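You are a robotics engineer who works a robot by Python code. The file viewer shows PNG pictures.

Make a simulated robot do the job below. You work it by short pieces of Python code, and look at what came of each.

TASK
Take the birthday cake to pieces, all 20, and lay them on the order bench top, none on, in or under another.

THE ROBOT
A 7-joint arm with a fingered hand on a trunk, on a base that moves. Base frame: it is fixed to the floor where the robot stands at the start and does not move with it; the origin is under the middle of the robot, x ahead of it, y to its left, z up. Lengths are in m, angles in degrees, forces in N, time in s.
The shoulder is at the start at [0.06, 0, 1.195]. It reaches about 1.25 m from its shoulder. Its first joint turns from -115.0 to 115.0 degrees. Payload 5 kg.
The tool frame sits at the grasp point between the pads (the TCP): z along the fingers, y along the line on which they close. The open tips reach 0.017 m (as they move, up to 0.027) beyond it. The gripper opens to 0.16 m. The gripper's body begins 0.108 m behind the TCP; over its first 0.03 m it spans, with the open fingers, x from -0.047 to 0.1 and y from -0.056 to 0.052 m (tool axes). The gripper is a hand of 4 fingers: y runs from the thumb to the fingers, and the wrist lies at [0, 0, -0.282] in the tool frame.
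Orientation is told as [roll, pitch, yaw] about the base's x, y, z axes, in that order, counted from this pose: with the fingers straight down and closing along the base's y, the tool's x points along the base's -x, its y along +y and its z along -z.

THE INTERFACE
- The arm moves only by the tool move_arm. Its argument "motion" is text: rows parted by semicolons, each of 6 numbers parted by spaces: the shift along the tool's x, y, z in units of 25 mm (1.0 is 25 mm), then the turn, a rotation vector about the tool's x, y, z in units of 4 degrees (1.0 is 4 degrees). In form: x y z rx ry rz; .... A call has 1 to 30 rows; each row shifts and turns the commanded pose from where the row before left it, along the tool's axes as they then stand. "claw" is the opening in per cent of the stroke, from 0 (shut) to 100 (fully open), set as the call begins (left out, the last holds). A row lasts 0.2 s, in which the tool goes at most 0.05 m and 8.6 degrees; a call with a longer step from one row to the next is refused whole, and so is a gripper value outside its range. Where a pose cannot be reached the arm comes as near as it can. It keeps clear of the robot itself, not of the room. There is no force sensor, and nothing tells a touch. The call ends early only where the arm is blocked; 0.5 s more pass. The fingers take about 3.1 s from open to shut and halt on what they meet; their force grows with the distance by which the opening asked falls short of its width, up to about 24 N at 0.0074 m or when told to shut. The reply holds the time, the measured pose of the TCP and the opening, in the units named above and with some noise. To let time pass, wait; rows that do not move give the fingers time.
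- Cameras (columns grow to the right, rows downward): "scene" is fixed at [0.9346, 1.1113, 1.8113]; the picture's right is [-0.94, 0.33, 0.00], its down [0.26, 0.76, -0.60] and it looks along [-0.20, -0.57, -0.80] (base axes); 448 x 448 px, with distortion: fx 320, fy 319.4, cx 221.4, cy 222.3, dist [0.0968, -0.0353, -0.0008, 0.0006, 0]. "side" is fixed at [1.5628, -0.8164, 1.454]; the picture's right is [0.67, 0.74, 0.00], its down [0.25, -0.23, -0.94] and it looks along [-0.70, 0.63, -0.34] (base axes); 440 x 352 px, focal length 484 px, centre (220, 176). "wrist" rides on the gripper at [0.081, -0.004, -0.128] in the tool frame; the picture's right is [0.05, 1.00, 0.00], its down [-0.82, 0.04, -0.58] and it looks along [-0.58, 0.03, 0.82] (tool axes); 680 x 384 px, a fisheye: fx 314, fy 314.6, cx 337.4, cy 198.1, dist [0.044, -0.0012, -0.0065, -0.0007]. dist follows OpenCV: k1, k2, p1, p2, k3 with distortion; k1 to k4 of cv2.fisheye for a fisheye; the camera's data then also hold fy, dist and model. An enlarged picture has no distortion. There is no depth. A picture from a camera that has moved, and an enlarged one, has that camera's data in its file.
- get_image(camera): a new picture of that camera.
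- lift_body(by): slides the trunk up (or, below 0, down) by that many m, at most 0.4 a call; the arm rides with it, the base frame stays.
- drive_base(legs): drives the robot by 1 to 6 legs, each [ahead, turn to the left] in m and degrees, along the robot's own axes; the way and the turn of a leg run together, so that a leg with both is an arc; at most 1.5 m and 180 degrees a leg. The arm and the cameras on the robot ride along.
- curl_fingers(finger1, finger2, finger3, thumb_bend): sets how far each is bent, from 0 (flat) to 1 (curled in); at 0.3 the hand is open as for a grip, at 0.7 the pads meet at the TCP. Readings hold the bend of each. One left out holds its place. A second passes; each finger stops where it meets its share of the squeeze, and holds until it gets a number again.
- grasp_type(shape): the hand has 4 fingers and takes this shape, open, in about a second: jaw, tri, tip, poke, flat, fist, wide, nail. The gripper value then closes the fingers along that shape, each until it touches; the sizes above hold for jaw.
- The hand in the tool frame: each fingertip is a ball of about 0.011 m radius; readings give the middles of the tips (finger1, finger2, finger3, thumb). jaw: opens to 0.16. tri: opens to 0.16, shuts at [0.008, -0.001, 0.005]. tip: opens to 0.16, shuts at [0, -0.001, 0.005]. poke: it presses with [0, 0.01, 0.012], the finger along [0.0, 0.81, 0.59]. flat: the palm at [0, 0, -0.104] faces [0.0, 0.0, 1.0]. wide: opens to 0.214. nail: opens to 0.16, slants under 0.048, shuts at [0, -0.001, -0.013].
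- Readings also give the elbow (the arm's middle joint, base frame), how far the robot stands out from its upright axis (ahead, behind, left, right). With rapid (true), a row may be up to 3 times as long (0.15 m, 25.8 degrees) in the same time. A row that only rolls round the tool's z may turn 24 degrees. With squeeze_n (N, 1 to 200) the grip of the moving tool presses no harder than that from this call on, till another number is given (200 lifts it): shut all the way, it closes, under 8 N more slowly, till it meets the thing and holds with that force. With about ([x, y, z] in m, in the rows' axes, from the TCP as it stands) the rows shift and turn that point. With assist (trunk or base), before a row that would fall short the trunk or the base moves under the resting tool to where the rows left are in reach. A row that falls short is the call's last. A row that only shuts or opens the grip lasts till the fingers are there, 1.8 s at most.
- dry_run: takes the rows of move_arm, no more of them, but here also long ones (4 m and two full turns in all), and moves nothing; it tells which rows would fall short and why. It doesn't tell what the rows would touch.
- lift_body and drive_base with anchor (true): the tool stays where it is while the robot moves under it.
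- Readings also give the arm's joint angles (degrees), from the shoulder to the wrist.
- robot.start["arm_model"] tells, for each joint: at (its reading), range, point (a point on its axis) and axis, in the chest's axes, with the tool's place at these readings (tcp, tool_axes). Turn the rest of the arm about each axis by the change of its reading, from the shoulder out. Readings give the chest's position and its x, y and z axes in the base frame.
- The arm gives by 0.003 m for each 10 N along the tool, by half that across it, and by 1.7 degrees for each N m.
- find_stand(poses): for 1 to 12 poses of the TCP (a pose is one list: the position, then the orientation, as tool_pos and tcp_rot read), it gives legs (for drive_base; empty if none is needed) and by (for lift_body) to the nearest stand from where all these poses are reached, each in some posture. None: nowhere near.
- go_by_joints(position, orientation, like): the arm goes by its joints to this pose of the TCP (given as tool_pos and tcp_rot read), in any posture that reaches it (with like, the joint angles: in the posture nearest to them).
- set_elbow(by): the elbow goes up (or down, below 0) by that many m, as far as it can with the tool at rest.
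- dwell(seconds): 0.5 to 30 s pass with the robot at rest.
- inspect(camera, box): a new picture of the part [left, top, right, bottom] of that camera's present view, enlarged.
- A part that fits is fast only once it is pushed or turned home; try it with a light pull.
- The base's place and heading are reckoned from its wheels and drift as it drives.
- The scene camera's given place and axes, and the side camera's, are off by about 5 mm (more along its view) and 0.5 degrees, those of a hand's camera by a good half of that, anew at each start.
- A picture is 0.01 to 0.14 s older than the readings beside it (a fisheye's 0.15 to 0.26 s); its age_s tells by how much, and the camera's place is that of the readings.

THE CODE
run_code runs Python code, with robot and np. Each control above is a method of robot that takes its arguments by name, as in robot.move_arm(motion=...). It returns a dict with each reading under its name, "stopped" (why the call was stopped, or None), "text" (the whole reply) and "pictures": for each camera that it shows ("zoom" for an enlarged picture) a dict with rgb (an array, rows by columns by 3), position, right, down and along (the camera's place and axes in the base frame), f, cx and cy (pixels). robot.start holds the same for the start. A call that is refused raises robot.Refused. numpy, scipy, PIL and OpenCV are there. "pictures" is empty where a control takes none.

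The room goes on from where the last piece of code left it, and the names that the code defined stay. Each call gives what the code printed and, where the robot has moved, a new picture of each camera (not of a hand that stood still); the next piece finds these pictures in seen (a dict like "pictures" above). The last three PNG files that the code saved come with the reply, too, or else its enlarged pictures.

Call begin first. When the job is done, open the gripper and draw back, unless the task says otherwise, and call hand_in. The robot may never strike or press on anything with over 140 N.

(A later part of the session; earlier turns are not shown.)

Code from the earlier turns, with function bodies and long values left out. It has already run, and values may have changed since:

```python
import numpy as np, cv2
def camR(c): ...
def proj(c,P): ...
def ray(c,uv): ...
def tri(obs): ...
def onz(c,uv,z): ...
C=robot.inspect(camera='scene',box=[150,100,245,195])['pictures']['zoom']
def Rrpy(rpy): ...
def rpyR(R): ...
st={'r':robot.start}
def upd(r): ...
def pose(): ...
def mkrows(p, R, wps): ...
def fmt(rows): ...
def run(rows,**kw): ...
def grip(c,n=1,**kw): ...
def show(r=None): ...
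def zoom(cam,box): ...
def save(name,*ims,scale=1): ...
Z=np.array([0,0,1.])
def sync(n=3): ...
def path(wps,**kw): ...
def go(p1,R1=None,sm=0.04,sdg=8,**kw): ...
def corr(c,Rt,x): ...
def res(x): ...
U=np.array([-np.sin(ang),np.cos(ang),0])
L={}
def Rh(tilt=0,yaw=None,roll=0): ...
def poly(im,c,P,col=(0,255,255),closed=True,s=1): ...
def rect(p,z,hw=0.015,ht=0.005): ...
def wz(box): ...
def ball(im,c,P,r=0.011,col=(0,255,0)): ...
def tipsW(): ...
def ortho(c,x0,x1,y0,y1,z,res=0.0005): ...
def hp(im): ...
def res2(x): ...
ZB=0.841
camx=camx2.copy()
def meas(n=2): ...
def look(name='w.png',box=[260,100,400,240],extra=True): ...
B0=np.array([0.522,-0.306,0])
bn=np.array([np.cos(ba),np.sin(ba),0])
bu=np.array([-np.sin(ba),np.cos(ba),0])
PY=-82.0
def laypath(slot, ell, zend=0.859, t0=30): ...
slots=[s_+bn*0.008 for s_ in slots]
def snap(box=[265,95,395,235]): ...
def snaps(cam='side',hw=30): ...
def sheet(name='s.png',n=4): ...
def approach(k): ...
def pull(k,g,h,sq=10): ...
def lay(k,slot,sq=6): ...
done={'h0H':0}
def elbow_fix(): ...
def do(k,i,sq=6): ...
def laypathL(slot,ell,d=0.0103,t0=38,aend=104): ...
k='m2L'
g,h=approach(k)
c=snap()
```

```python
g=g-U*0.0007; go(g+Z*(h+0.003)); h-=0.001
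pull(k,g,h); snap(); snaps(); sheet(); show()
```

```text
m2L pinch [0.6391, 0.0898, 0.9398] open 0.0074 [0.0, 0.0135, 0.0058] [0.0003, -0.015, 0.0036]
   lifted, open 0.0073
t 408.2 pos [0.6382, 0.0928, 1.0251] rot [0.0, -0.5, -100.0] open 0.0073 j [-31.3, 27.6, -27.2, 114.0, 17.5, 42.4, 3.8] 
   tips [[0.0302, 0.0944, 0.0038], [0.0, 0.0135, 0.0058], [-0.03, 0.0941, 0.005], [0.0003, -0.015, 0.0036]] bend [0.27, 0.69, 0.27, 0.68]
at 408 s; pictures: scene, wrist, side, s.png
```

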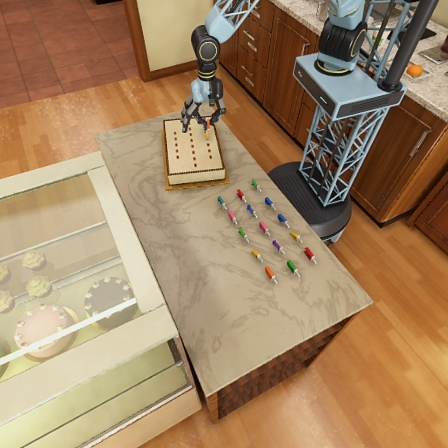

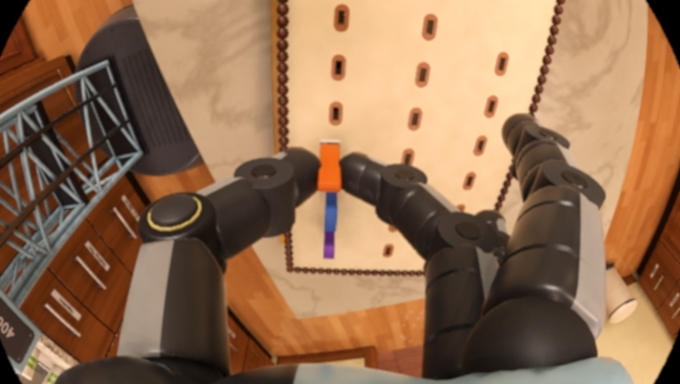

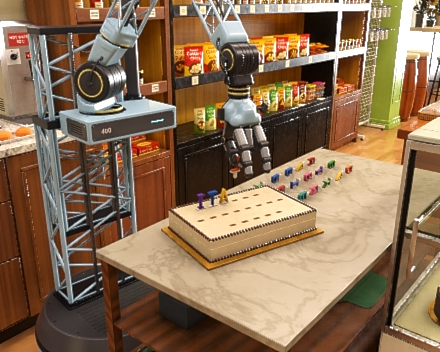

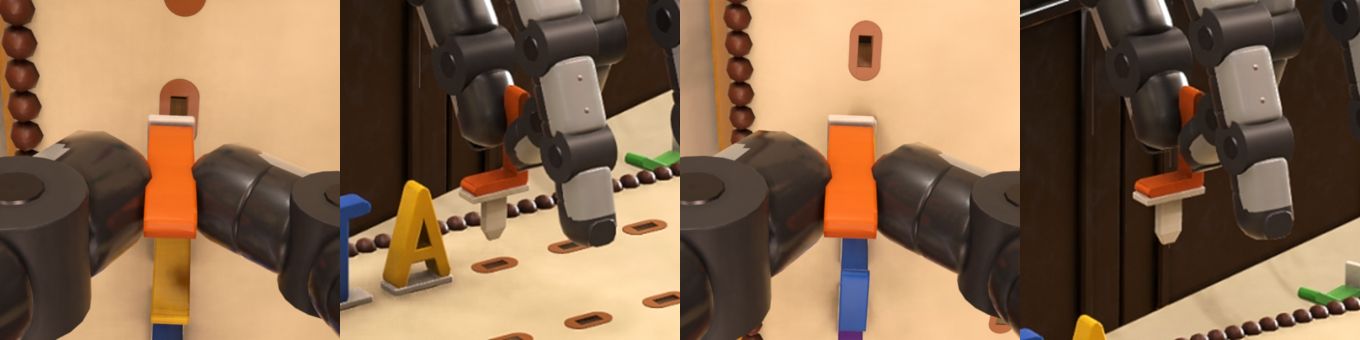

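```python
elbow_fix()
wps=laypathL(slots[15],0.05); p0,R0_=wps[0][:2]
r=path([(np.r_[p0[:2],1.025],Rh(10,PY),0.04,8),(p0+Z*0.04,R0_,0.03,6),(p0+Z*0.008,R0_,0.016,6)]); snap(); snaps()
r=path([(p0,R0_,0.004,6)]+wps[1:],claw=0,squeeze_n=8); print(r['tool_pos'],r['opening']); snap(); snaps()
grip(18,3); snap(); go(st['p']+Z*0.06,sm=0.015); snap([250,50,410,210]); snaps(); done[k]=15; sheet()
```

```text
elbow [0.2999, 0.0923, 1.6248] [-24.3, 26.2, -18.3, 114.0, 11.2, 41.6, 9.3] [-0.0038  0.0023  0.0001]
[0.716, 0.6144, 0.8588] 0.0
at 420 s; pictures: scene, wrist, side, s.png
```

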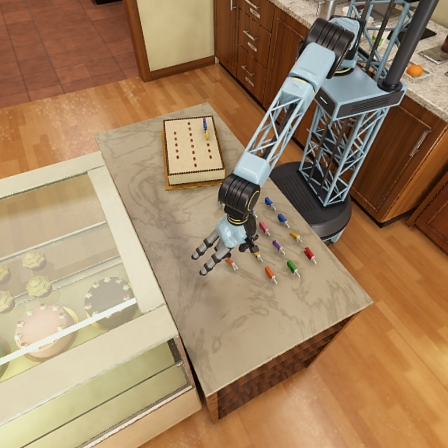

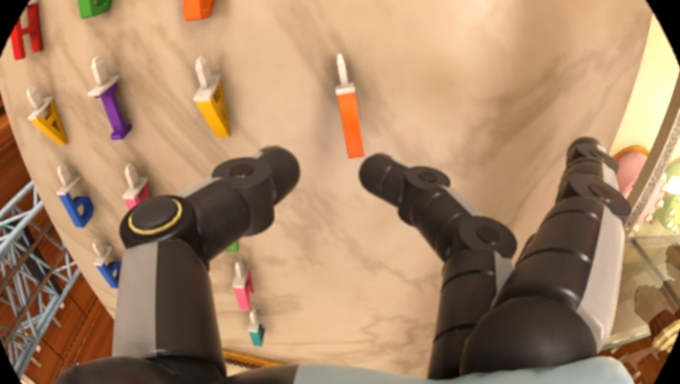

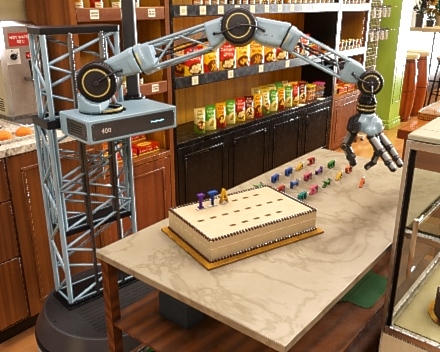

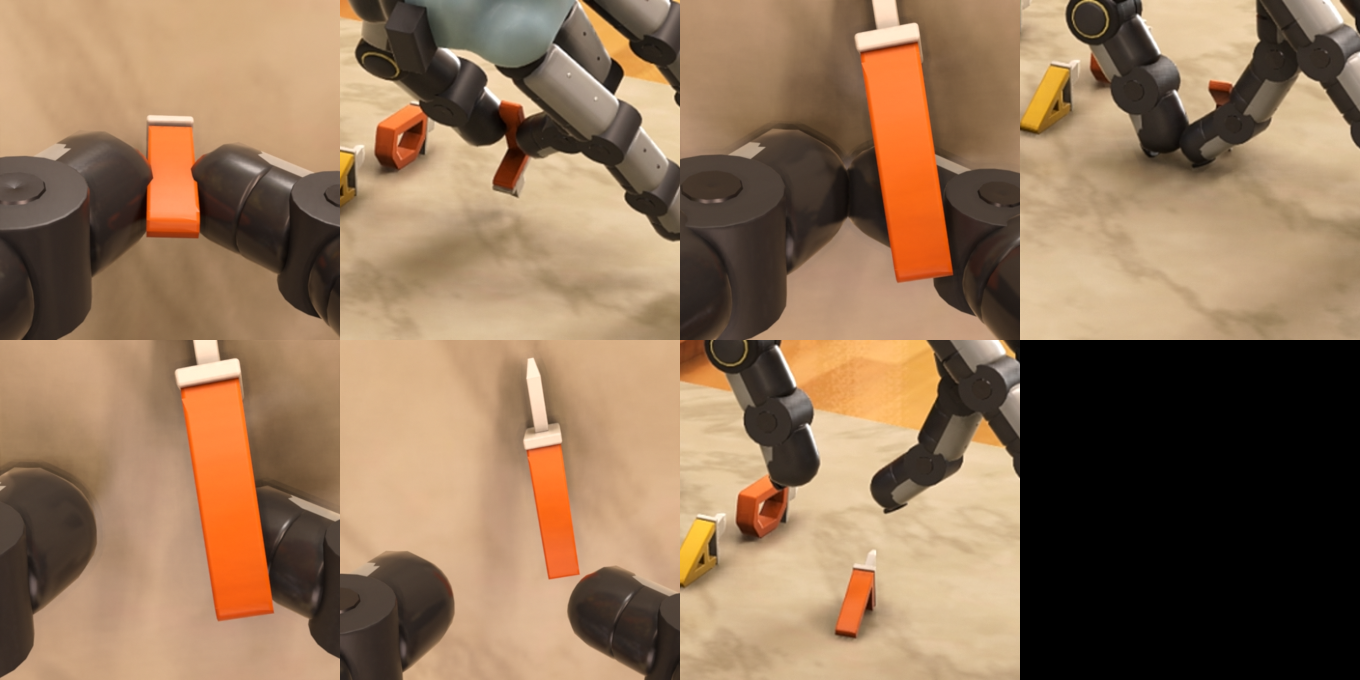

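```python
w=corr(seen['wrist'],pose()[1],camx); P=onz(w,(355,157),ZB+0.003); print((P-B0)@bu,(P-B0)@bn)
for i in (16,17,18): slots[i]=slots[i]-bu*0.01
laypath.__defaults__=(0.862,30)
do('m3A',16); sheet('s1.png')
do('m4T',17,sq=8); sheet('s2.png')
```

```text
0.8607755108741704 0.3386795122058472
m3A pinch [0.6317, 0.0427, 0.9369] open 0.0076 [0.0004, 0.0129, 0.0065] [-0.0003, -0.0147, 0.0035]
   lifted, open 0.0071
   elbow [0.3005, 0.0802, 1.6293] [-22.5, 25.6, -21.5, 115.7, 13.2, 41.1, 2.8] [-0.0021  0.0009  0.0023]
   down [0.7294, 0.5221, 0.8593] cmd z 0.862 open 0.0062
   j [-46.4, 58.6, -15.6, 66.6, 15.2, 57.0, 21.7] t 440.0
m4T pinch [0.6244, 0.0052, 0.945] open 0.0061 [-0.0003, 0.0137, 0.0064] [0.0005, -0.0139, 0.004]
   lifted, open 0.0061
   elbow [0.2976, 0.0367, 1.6335] [-11.7, 23.9, -12.7, 116.8, 6.9, 40.1, 4.5] [-0.0015  0.002   0.003 ]
   down [0.7424, 0.4333, 0.8603] cmd z 0.862 open 0.0033
   j [-37.8, 53.4, -8.4, 76.3, 7.9, 51.1, 19.8] t 460.8
at 461 s; pictures: scene, wrist, side, s1.png, s2.png
```

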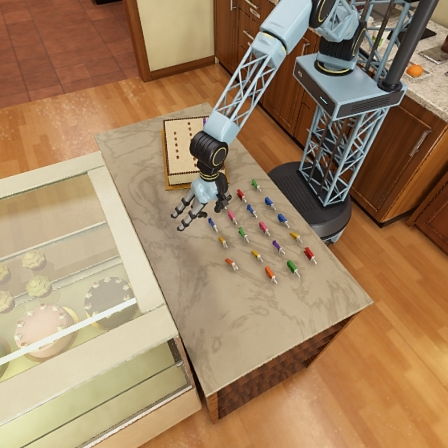

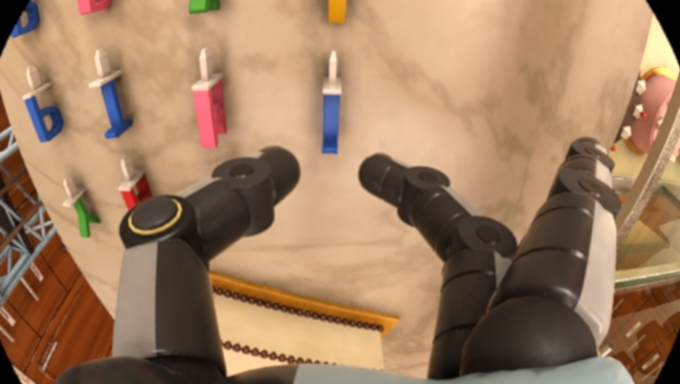

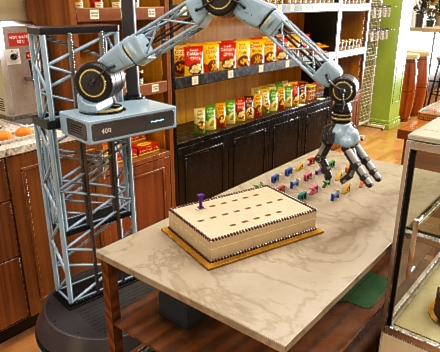

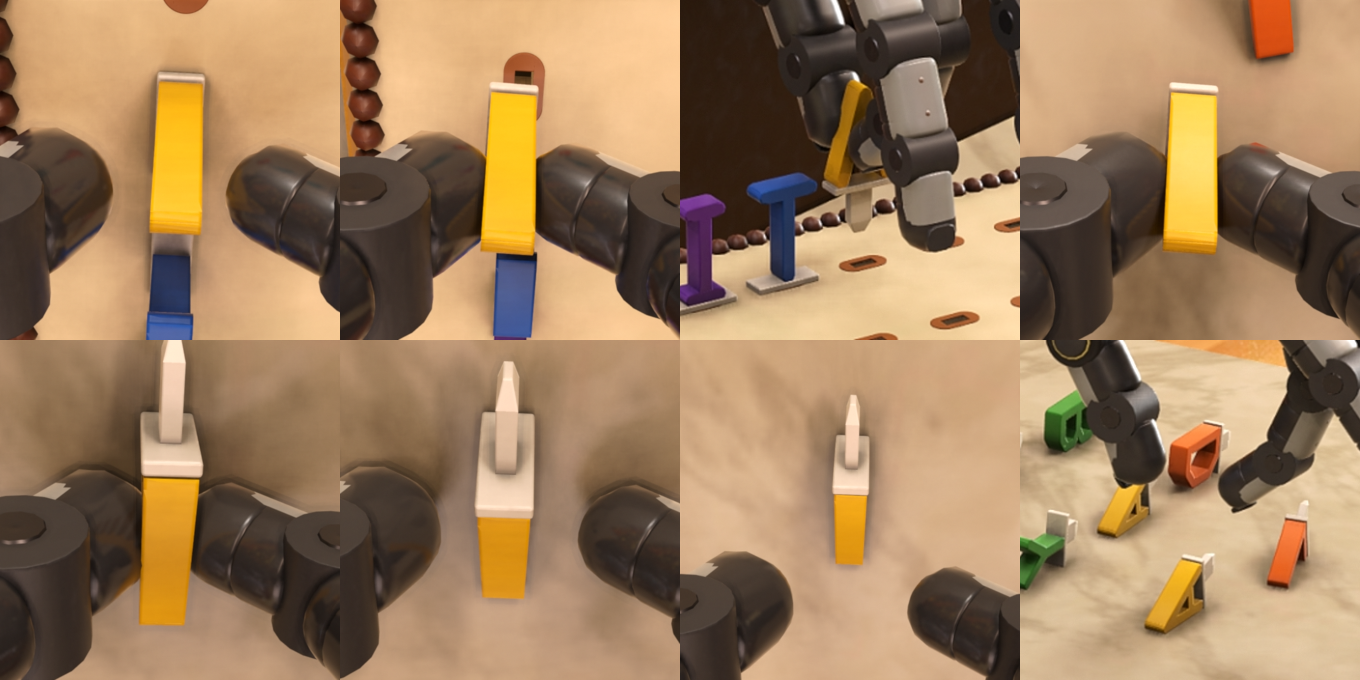

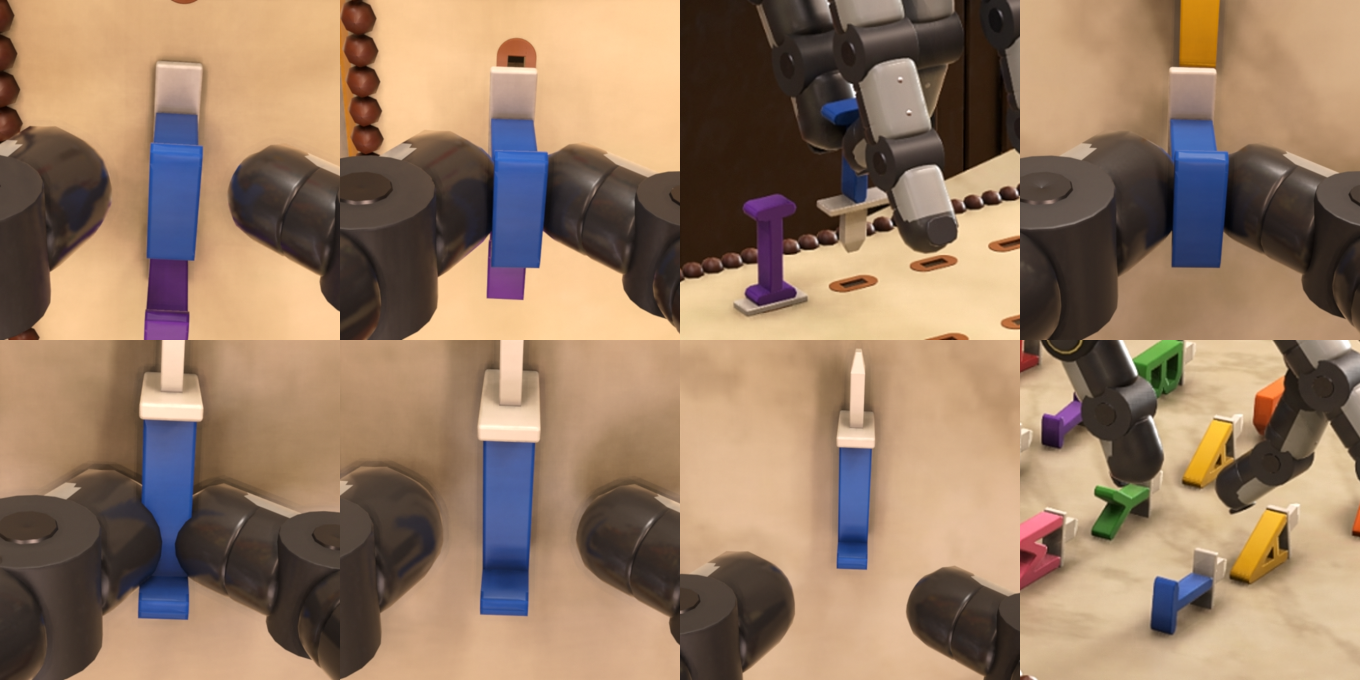

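```python
do('m5I',18,sq=8); sheet('s1.png')
go(np.r_[st['p'][:2],1.05]); go([0.60,0.45,1.15],Rh(10,PY),claw=100); upd(robot.dwell(seconds=2))
top=wz([170,0,510,300]); save('top.png',top,scale=1.4)
a=zoom('scene',[205,165,335,295]); b=zoom('side',[155,175,335,275]); save('fin.png',a,b,scale=1.6)
print(len(done),done)
```

```text
m5I pinch [0.6168, -0.0306, 0.9452] open 0.0055 [-0.0001, 0.0135, 0.0058] [0.0004, -0.0151, 0.0032]
   lifted, open 0.0054
   down [0.7527, 0.3441, 0.8607] cmd z 0.862 open 0.0028
   j [-35.0, 50.6, -13.0, 82.9, 12.7, 48.3, 10.3] t 479.6
19 {'h0H': 0, 'h1A': 1, 'h2P': 2, 'h3P': 3, 'h4Y': 4, 'b0B': 5, 'b1I': 6, 'b2R': 7, 'b3T': 8, 'b4H': 9, 'b5D': 10, 'b6A': 11, 'b7Y': 12, 'm0M': 13, 'm1E': 14, 'm2L': 15, 'm3A': 16, 'm4T': 17, 'm5I': 18}
at 484 s; pictures: scene, wrist, side, s1.png, top.png, fin.png
```

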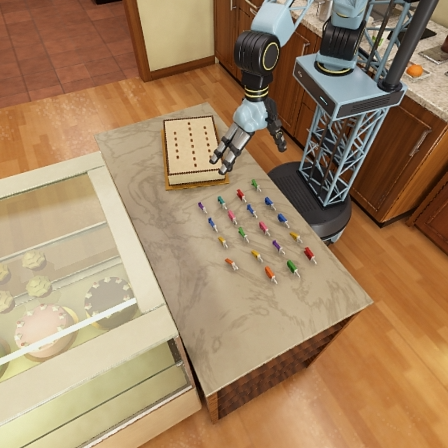

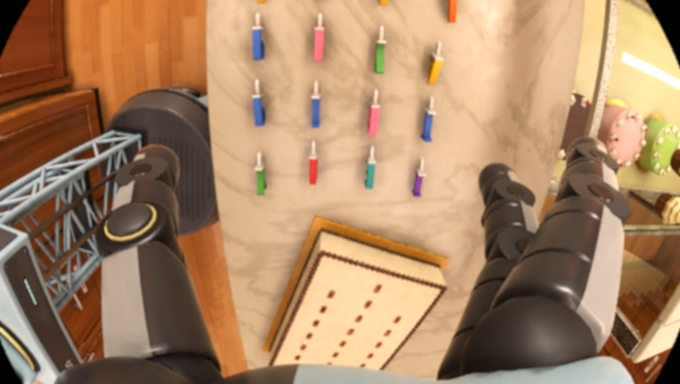

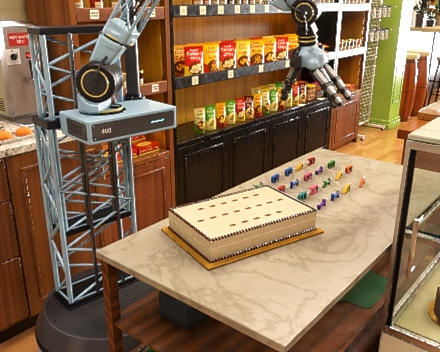

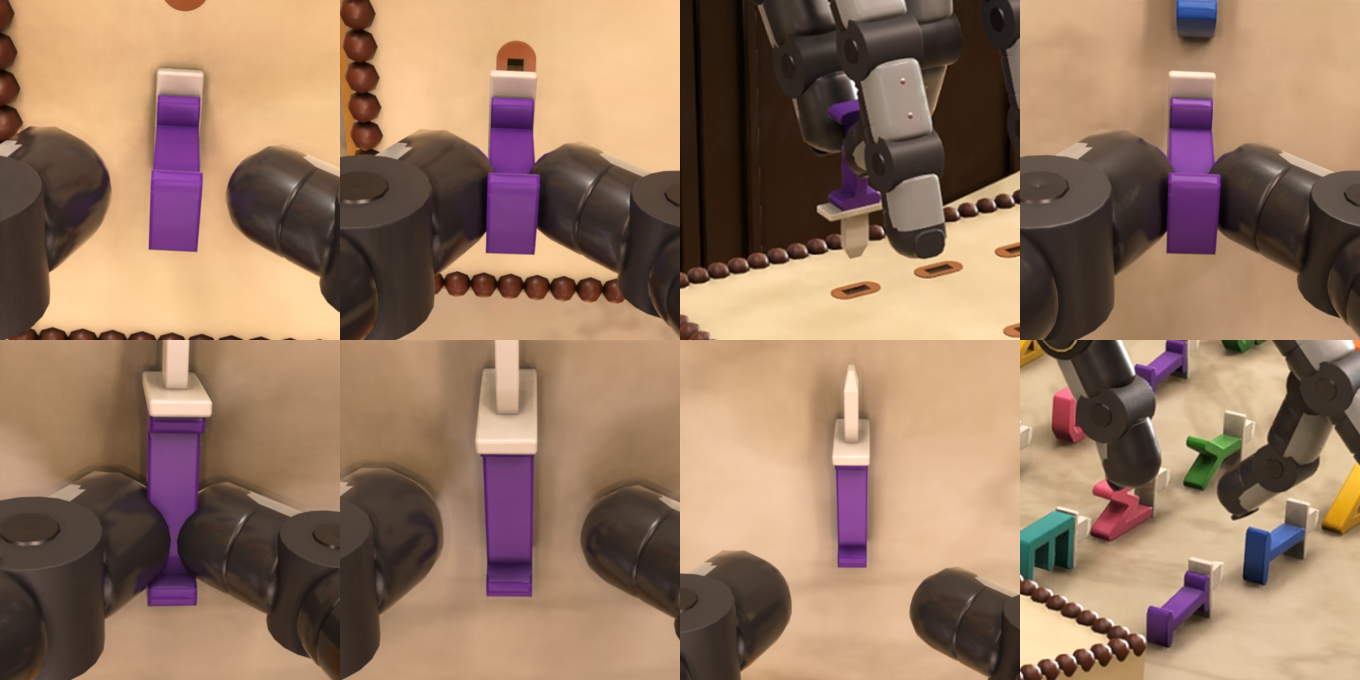

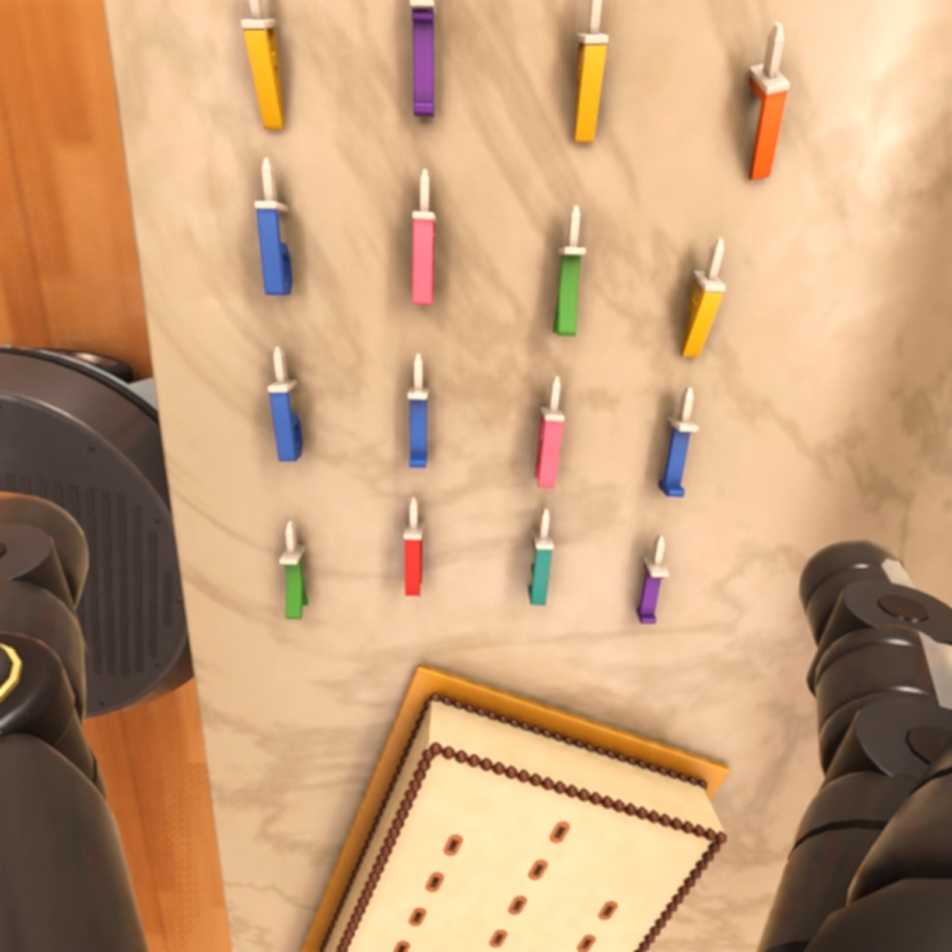

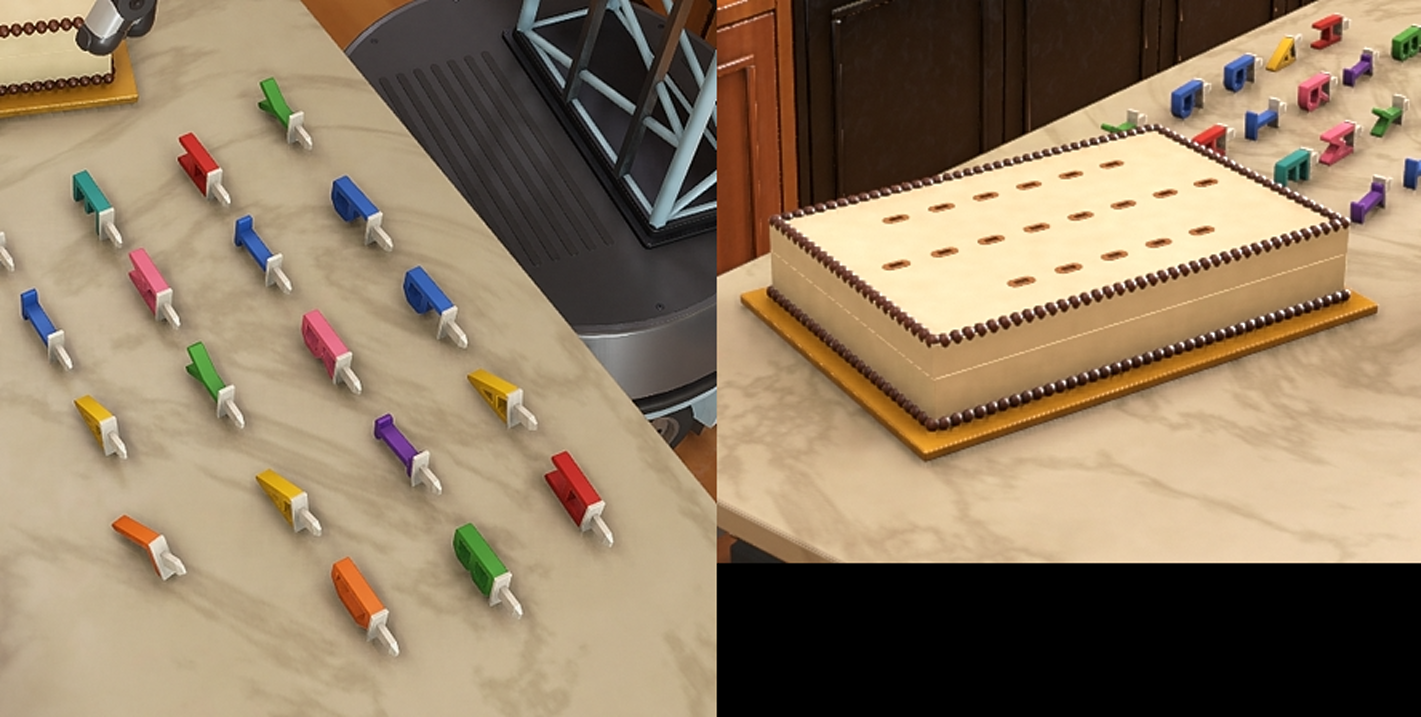

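```python
before=zoom('scene',[190,165,330,305])
go([0.55,-0.10,1.18],Rh(0,PY)); upd(robot.dwell(seconds=5)); show()
after=zoom('scene',[190,165,330,305]); C2=zoom('scene',[150,100,245,195])
save('fin.png',before,after); save('cake.png',C,C2)
```

```text
DEVIATION [-0.0049  0.0041  0.0041] 0.22360677504513013 time: 487.6
tool_pos: [0.5451, -0.0959, 1.1841]
tcp_rot: [0.1, -0.2, -82.0]
opening: 0.16
shape: tip
bend: [0.02, 0.3, 0.01, 0.3]
fingertips: [[0.0306, 0.125, -0.0151], [0.0, 0.0912, 0.0067], [-0.0301, 0.1259, -0.0149], [-0.0002, -0.093, 0.0034]]
joint angles: [-13.1, 5.8, -25.8, 118.8, 2.8, 55.9, -22.1]
elbow: [0.1493, 0.0008, 1.6874]
joints allow a turn about the tool's z of: [260.0, -150.0]
trunk travel left (down, up): [-0.55, 0.44]
robot x, y, heading: [-0.0026, -0.0, -0.2]
stands out: [0.689, 0.31, 0.35, 0.35]
chest position: [0.0009, -0.0005, 1.1957]
chest axes: [[1.0, 0.0001, -0.0002], [-0.0001, 1.0, -0.0004], [0.0002, 0.0004, 1.0]]
t 492.6 pos [0.5449, -0.0956, 1.1836] rot [-0.2, -0.5, -82.0] open 0.16 j [-13.3, 5.8, -25.7, 118.9, 2.5, 55.8, -21.7] 
   tips [[0.0306, 0.125, -0.0151], [0.0, 0.0912, 0.0067], [-0.0301, 0.1259, -0.0149], [-0.0002, -0.093, 0.0034]] bend [0.02, 0.3, 0.01, 0.3]
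at 493 s; pictures: scene, wrist, side, fin.png, cake.png
```

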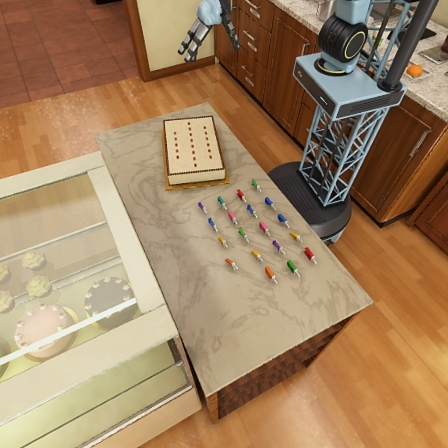

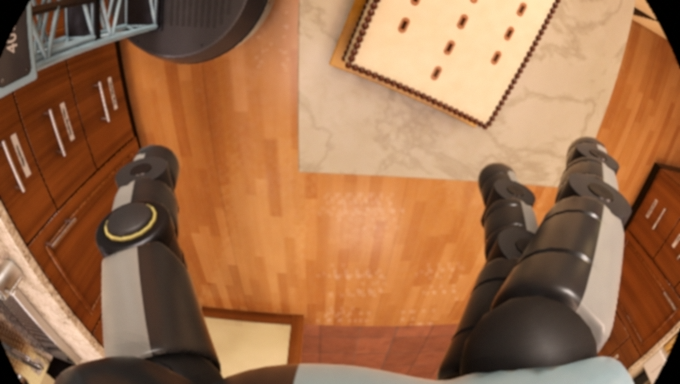

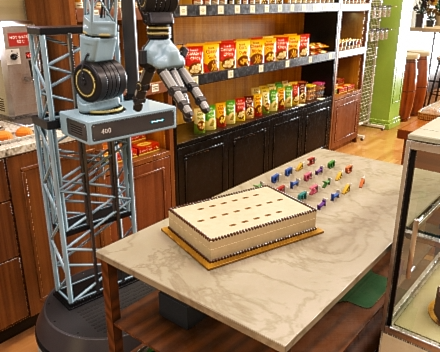

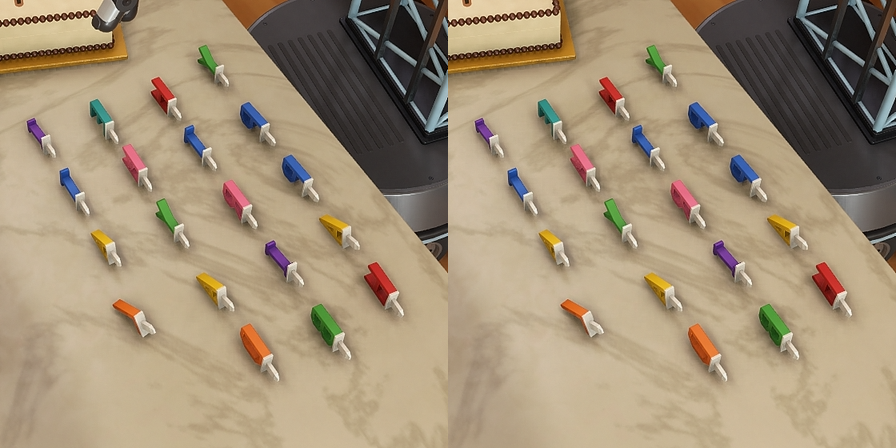

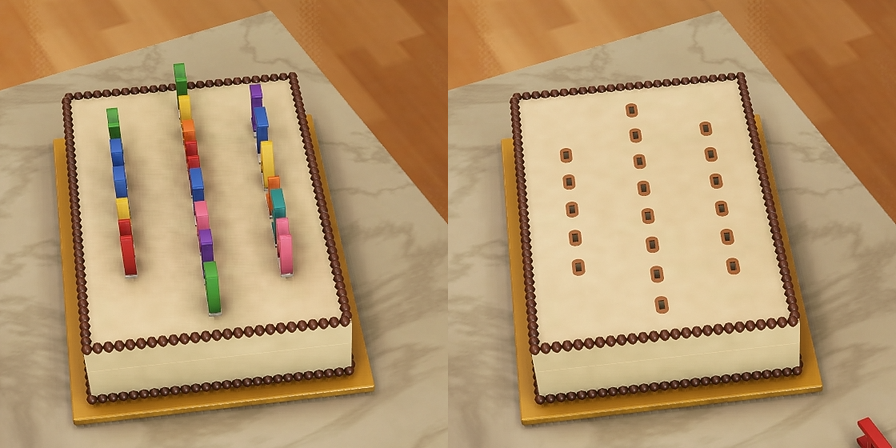

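Request:
hand_in()

```text
Handed in.
```

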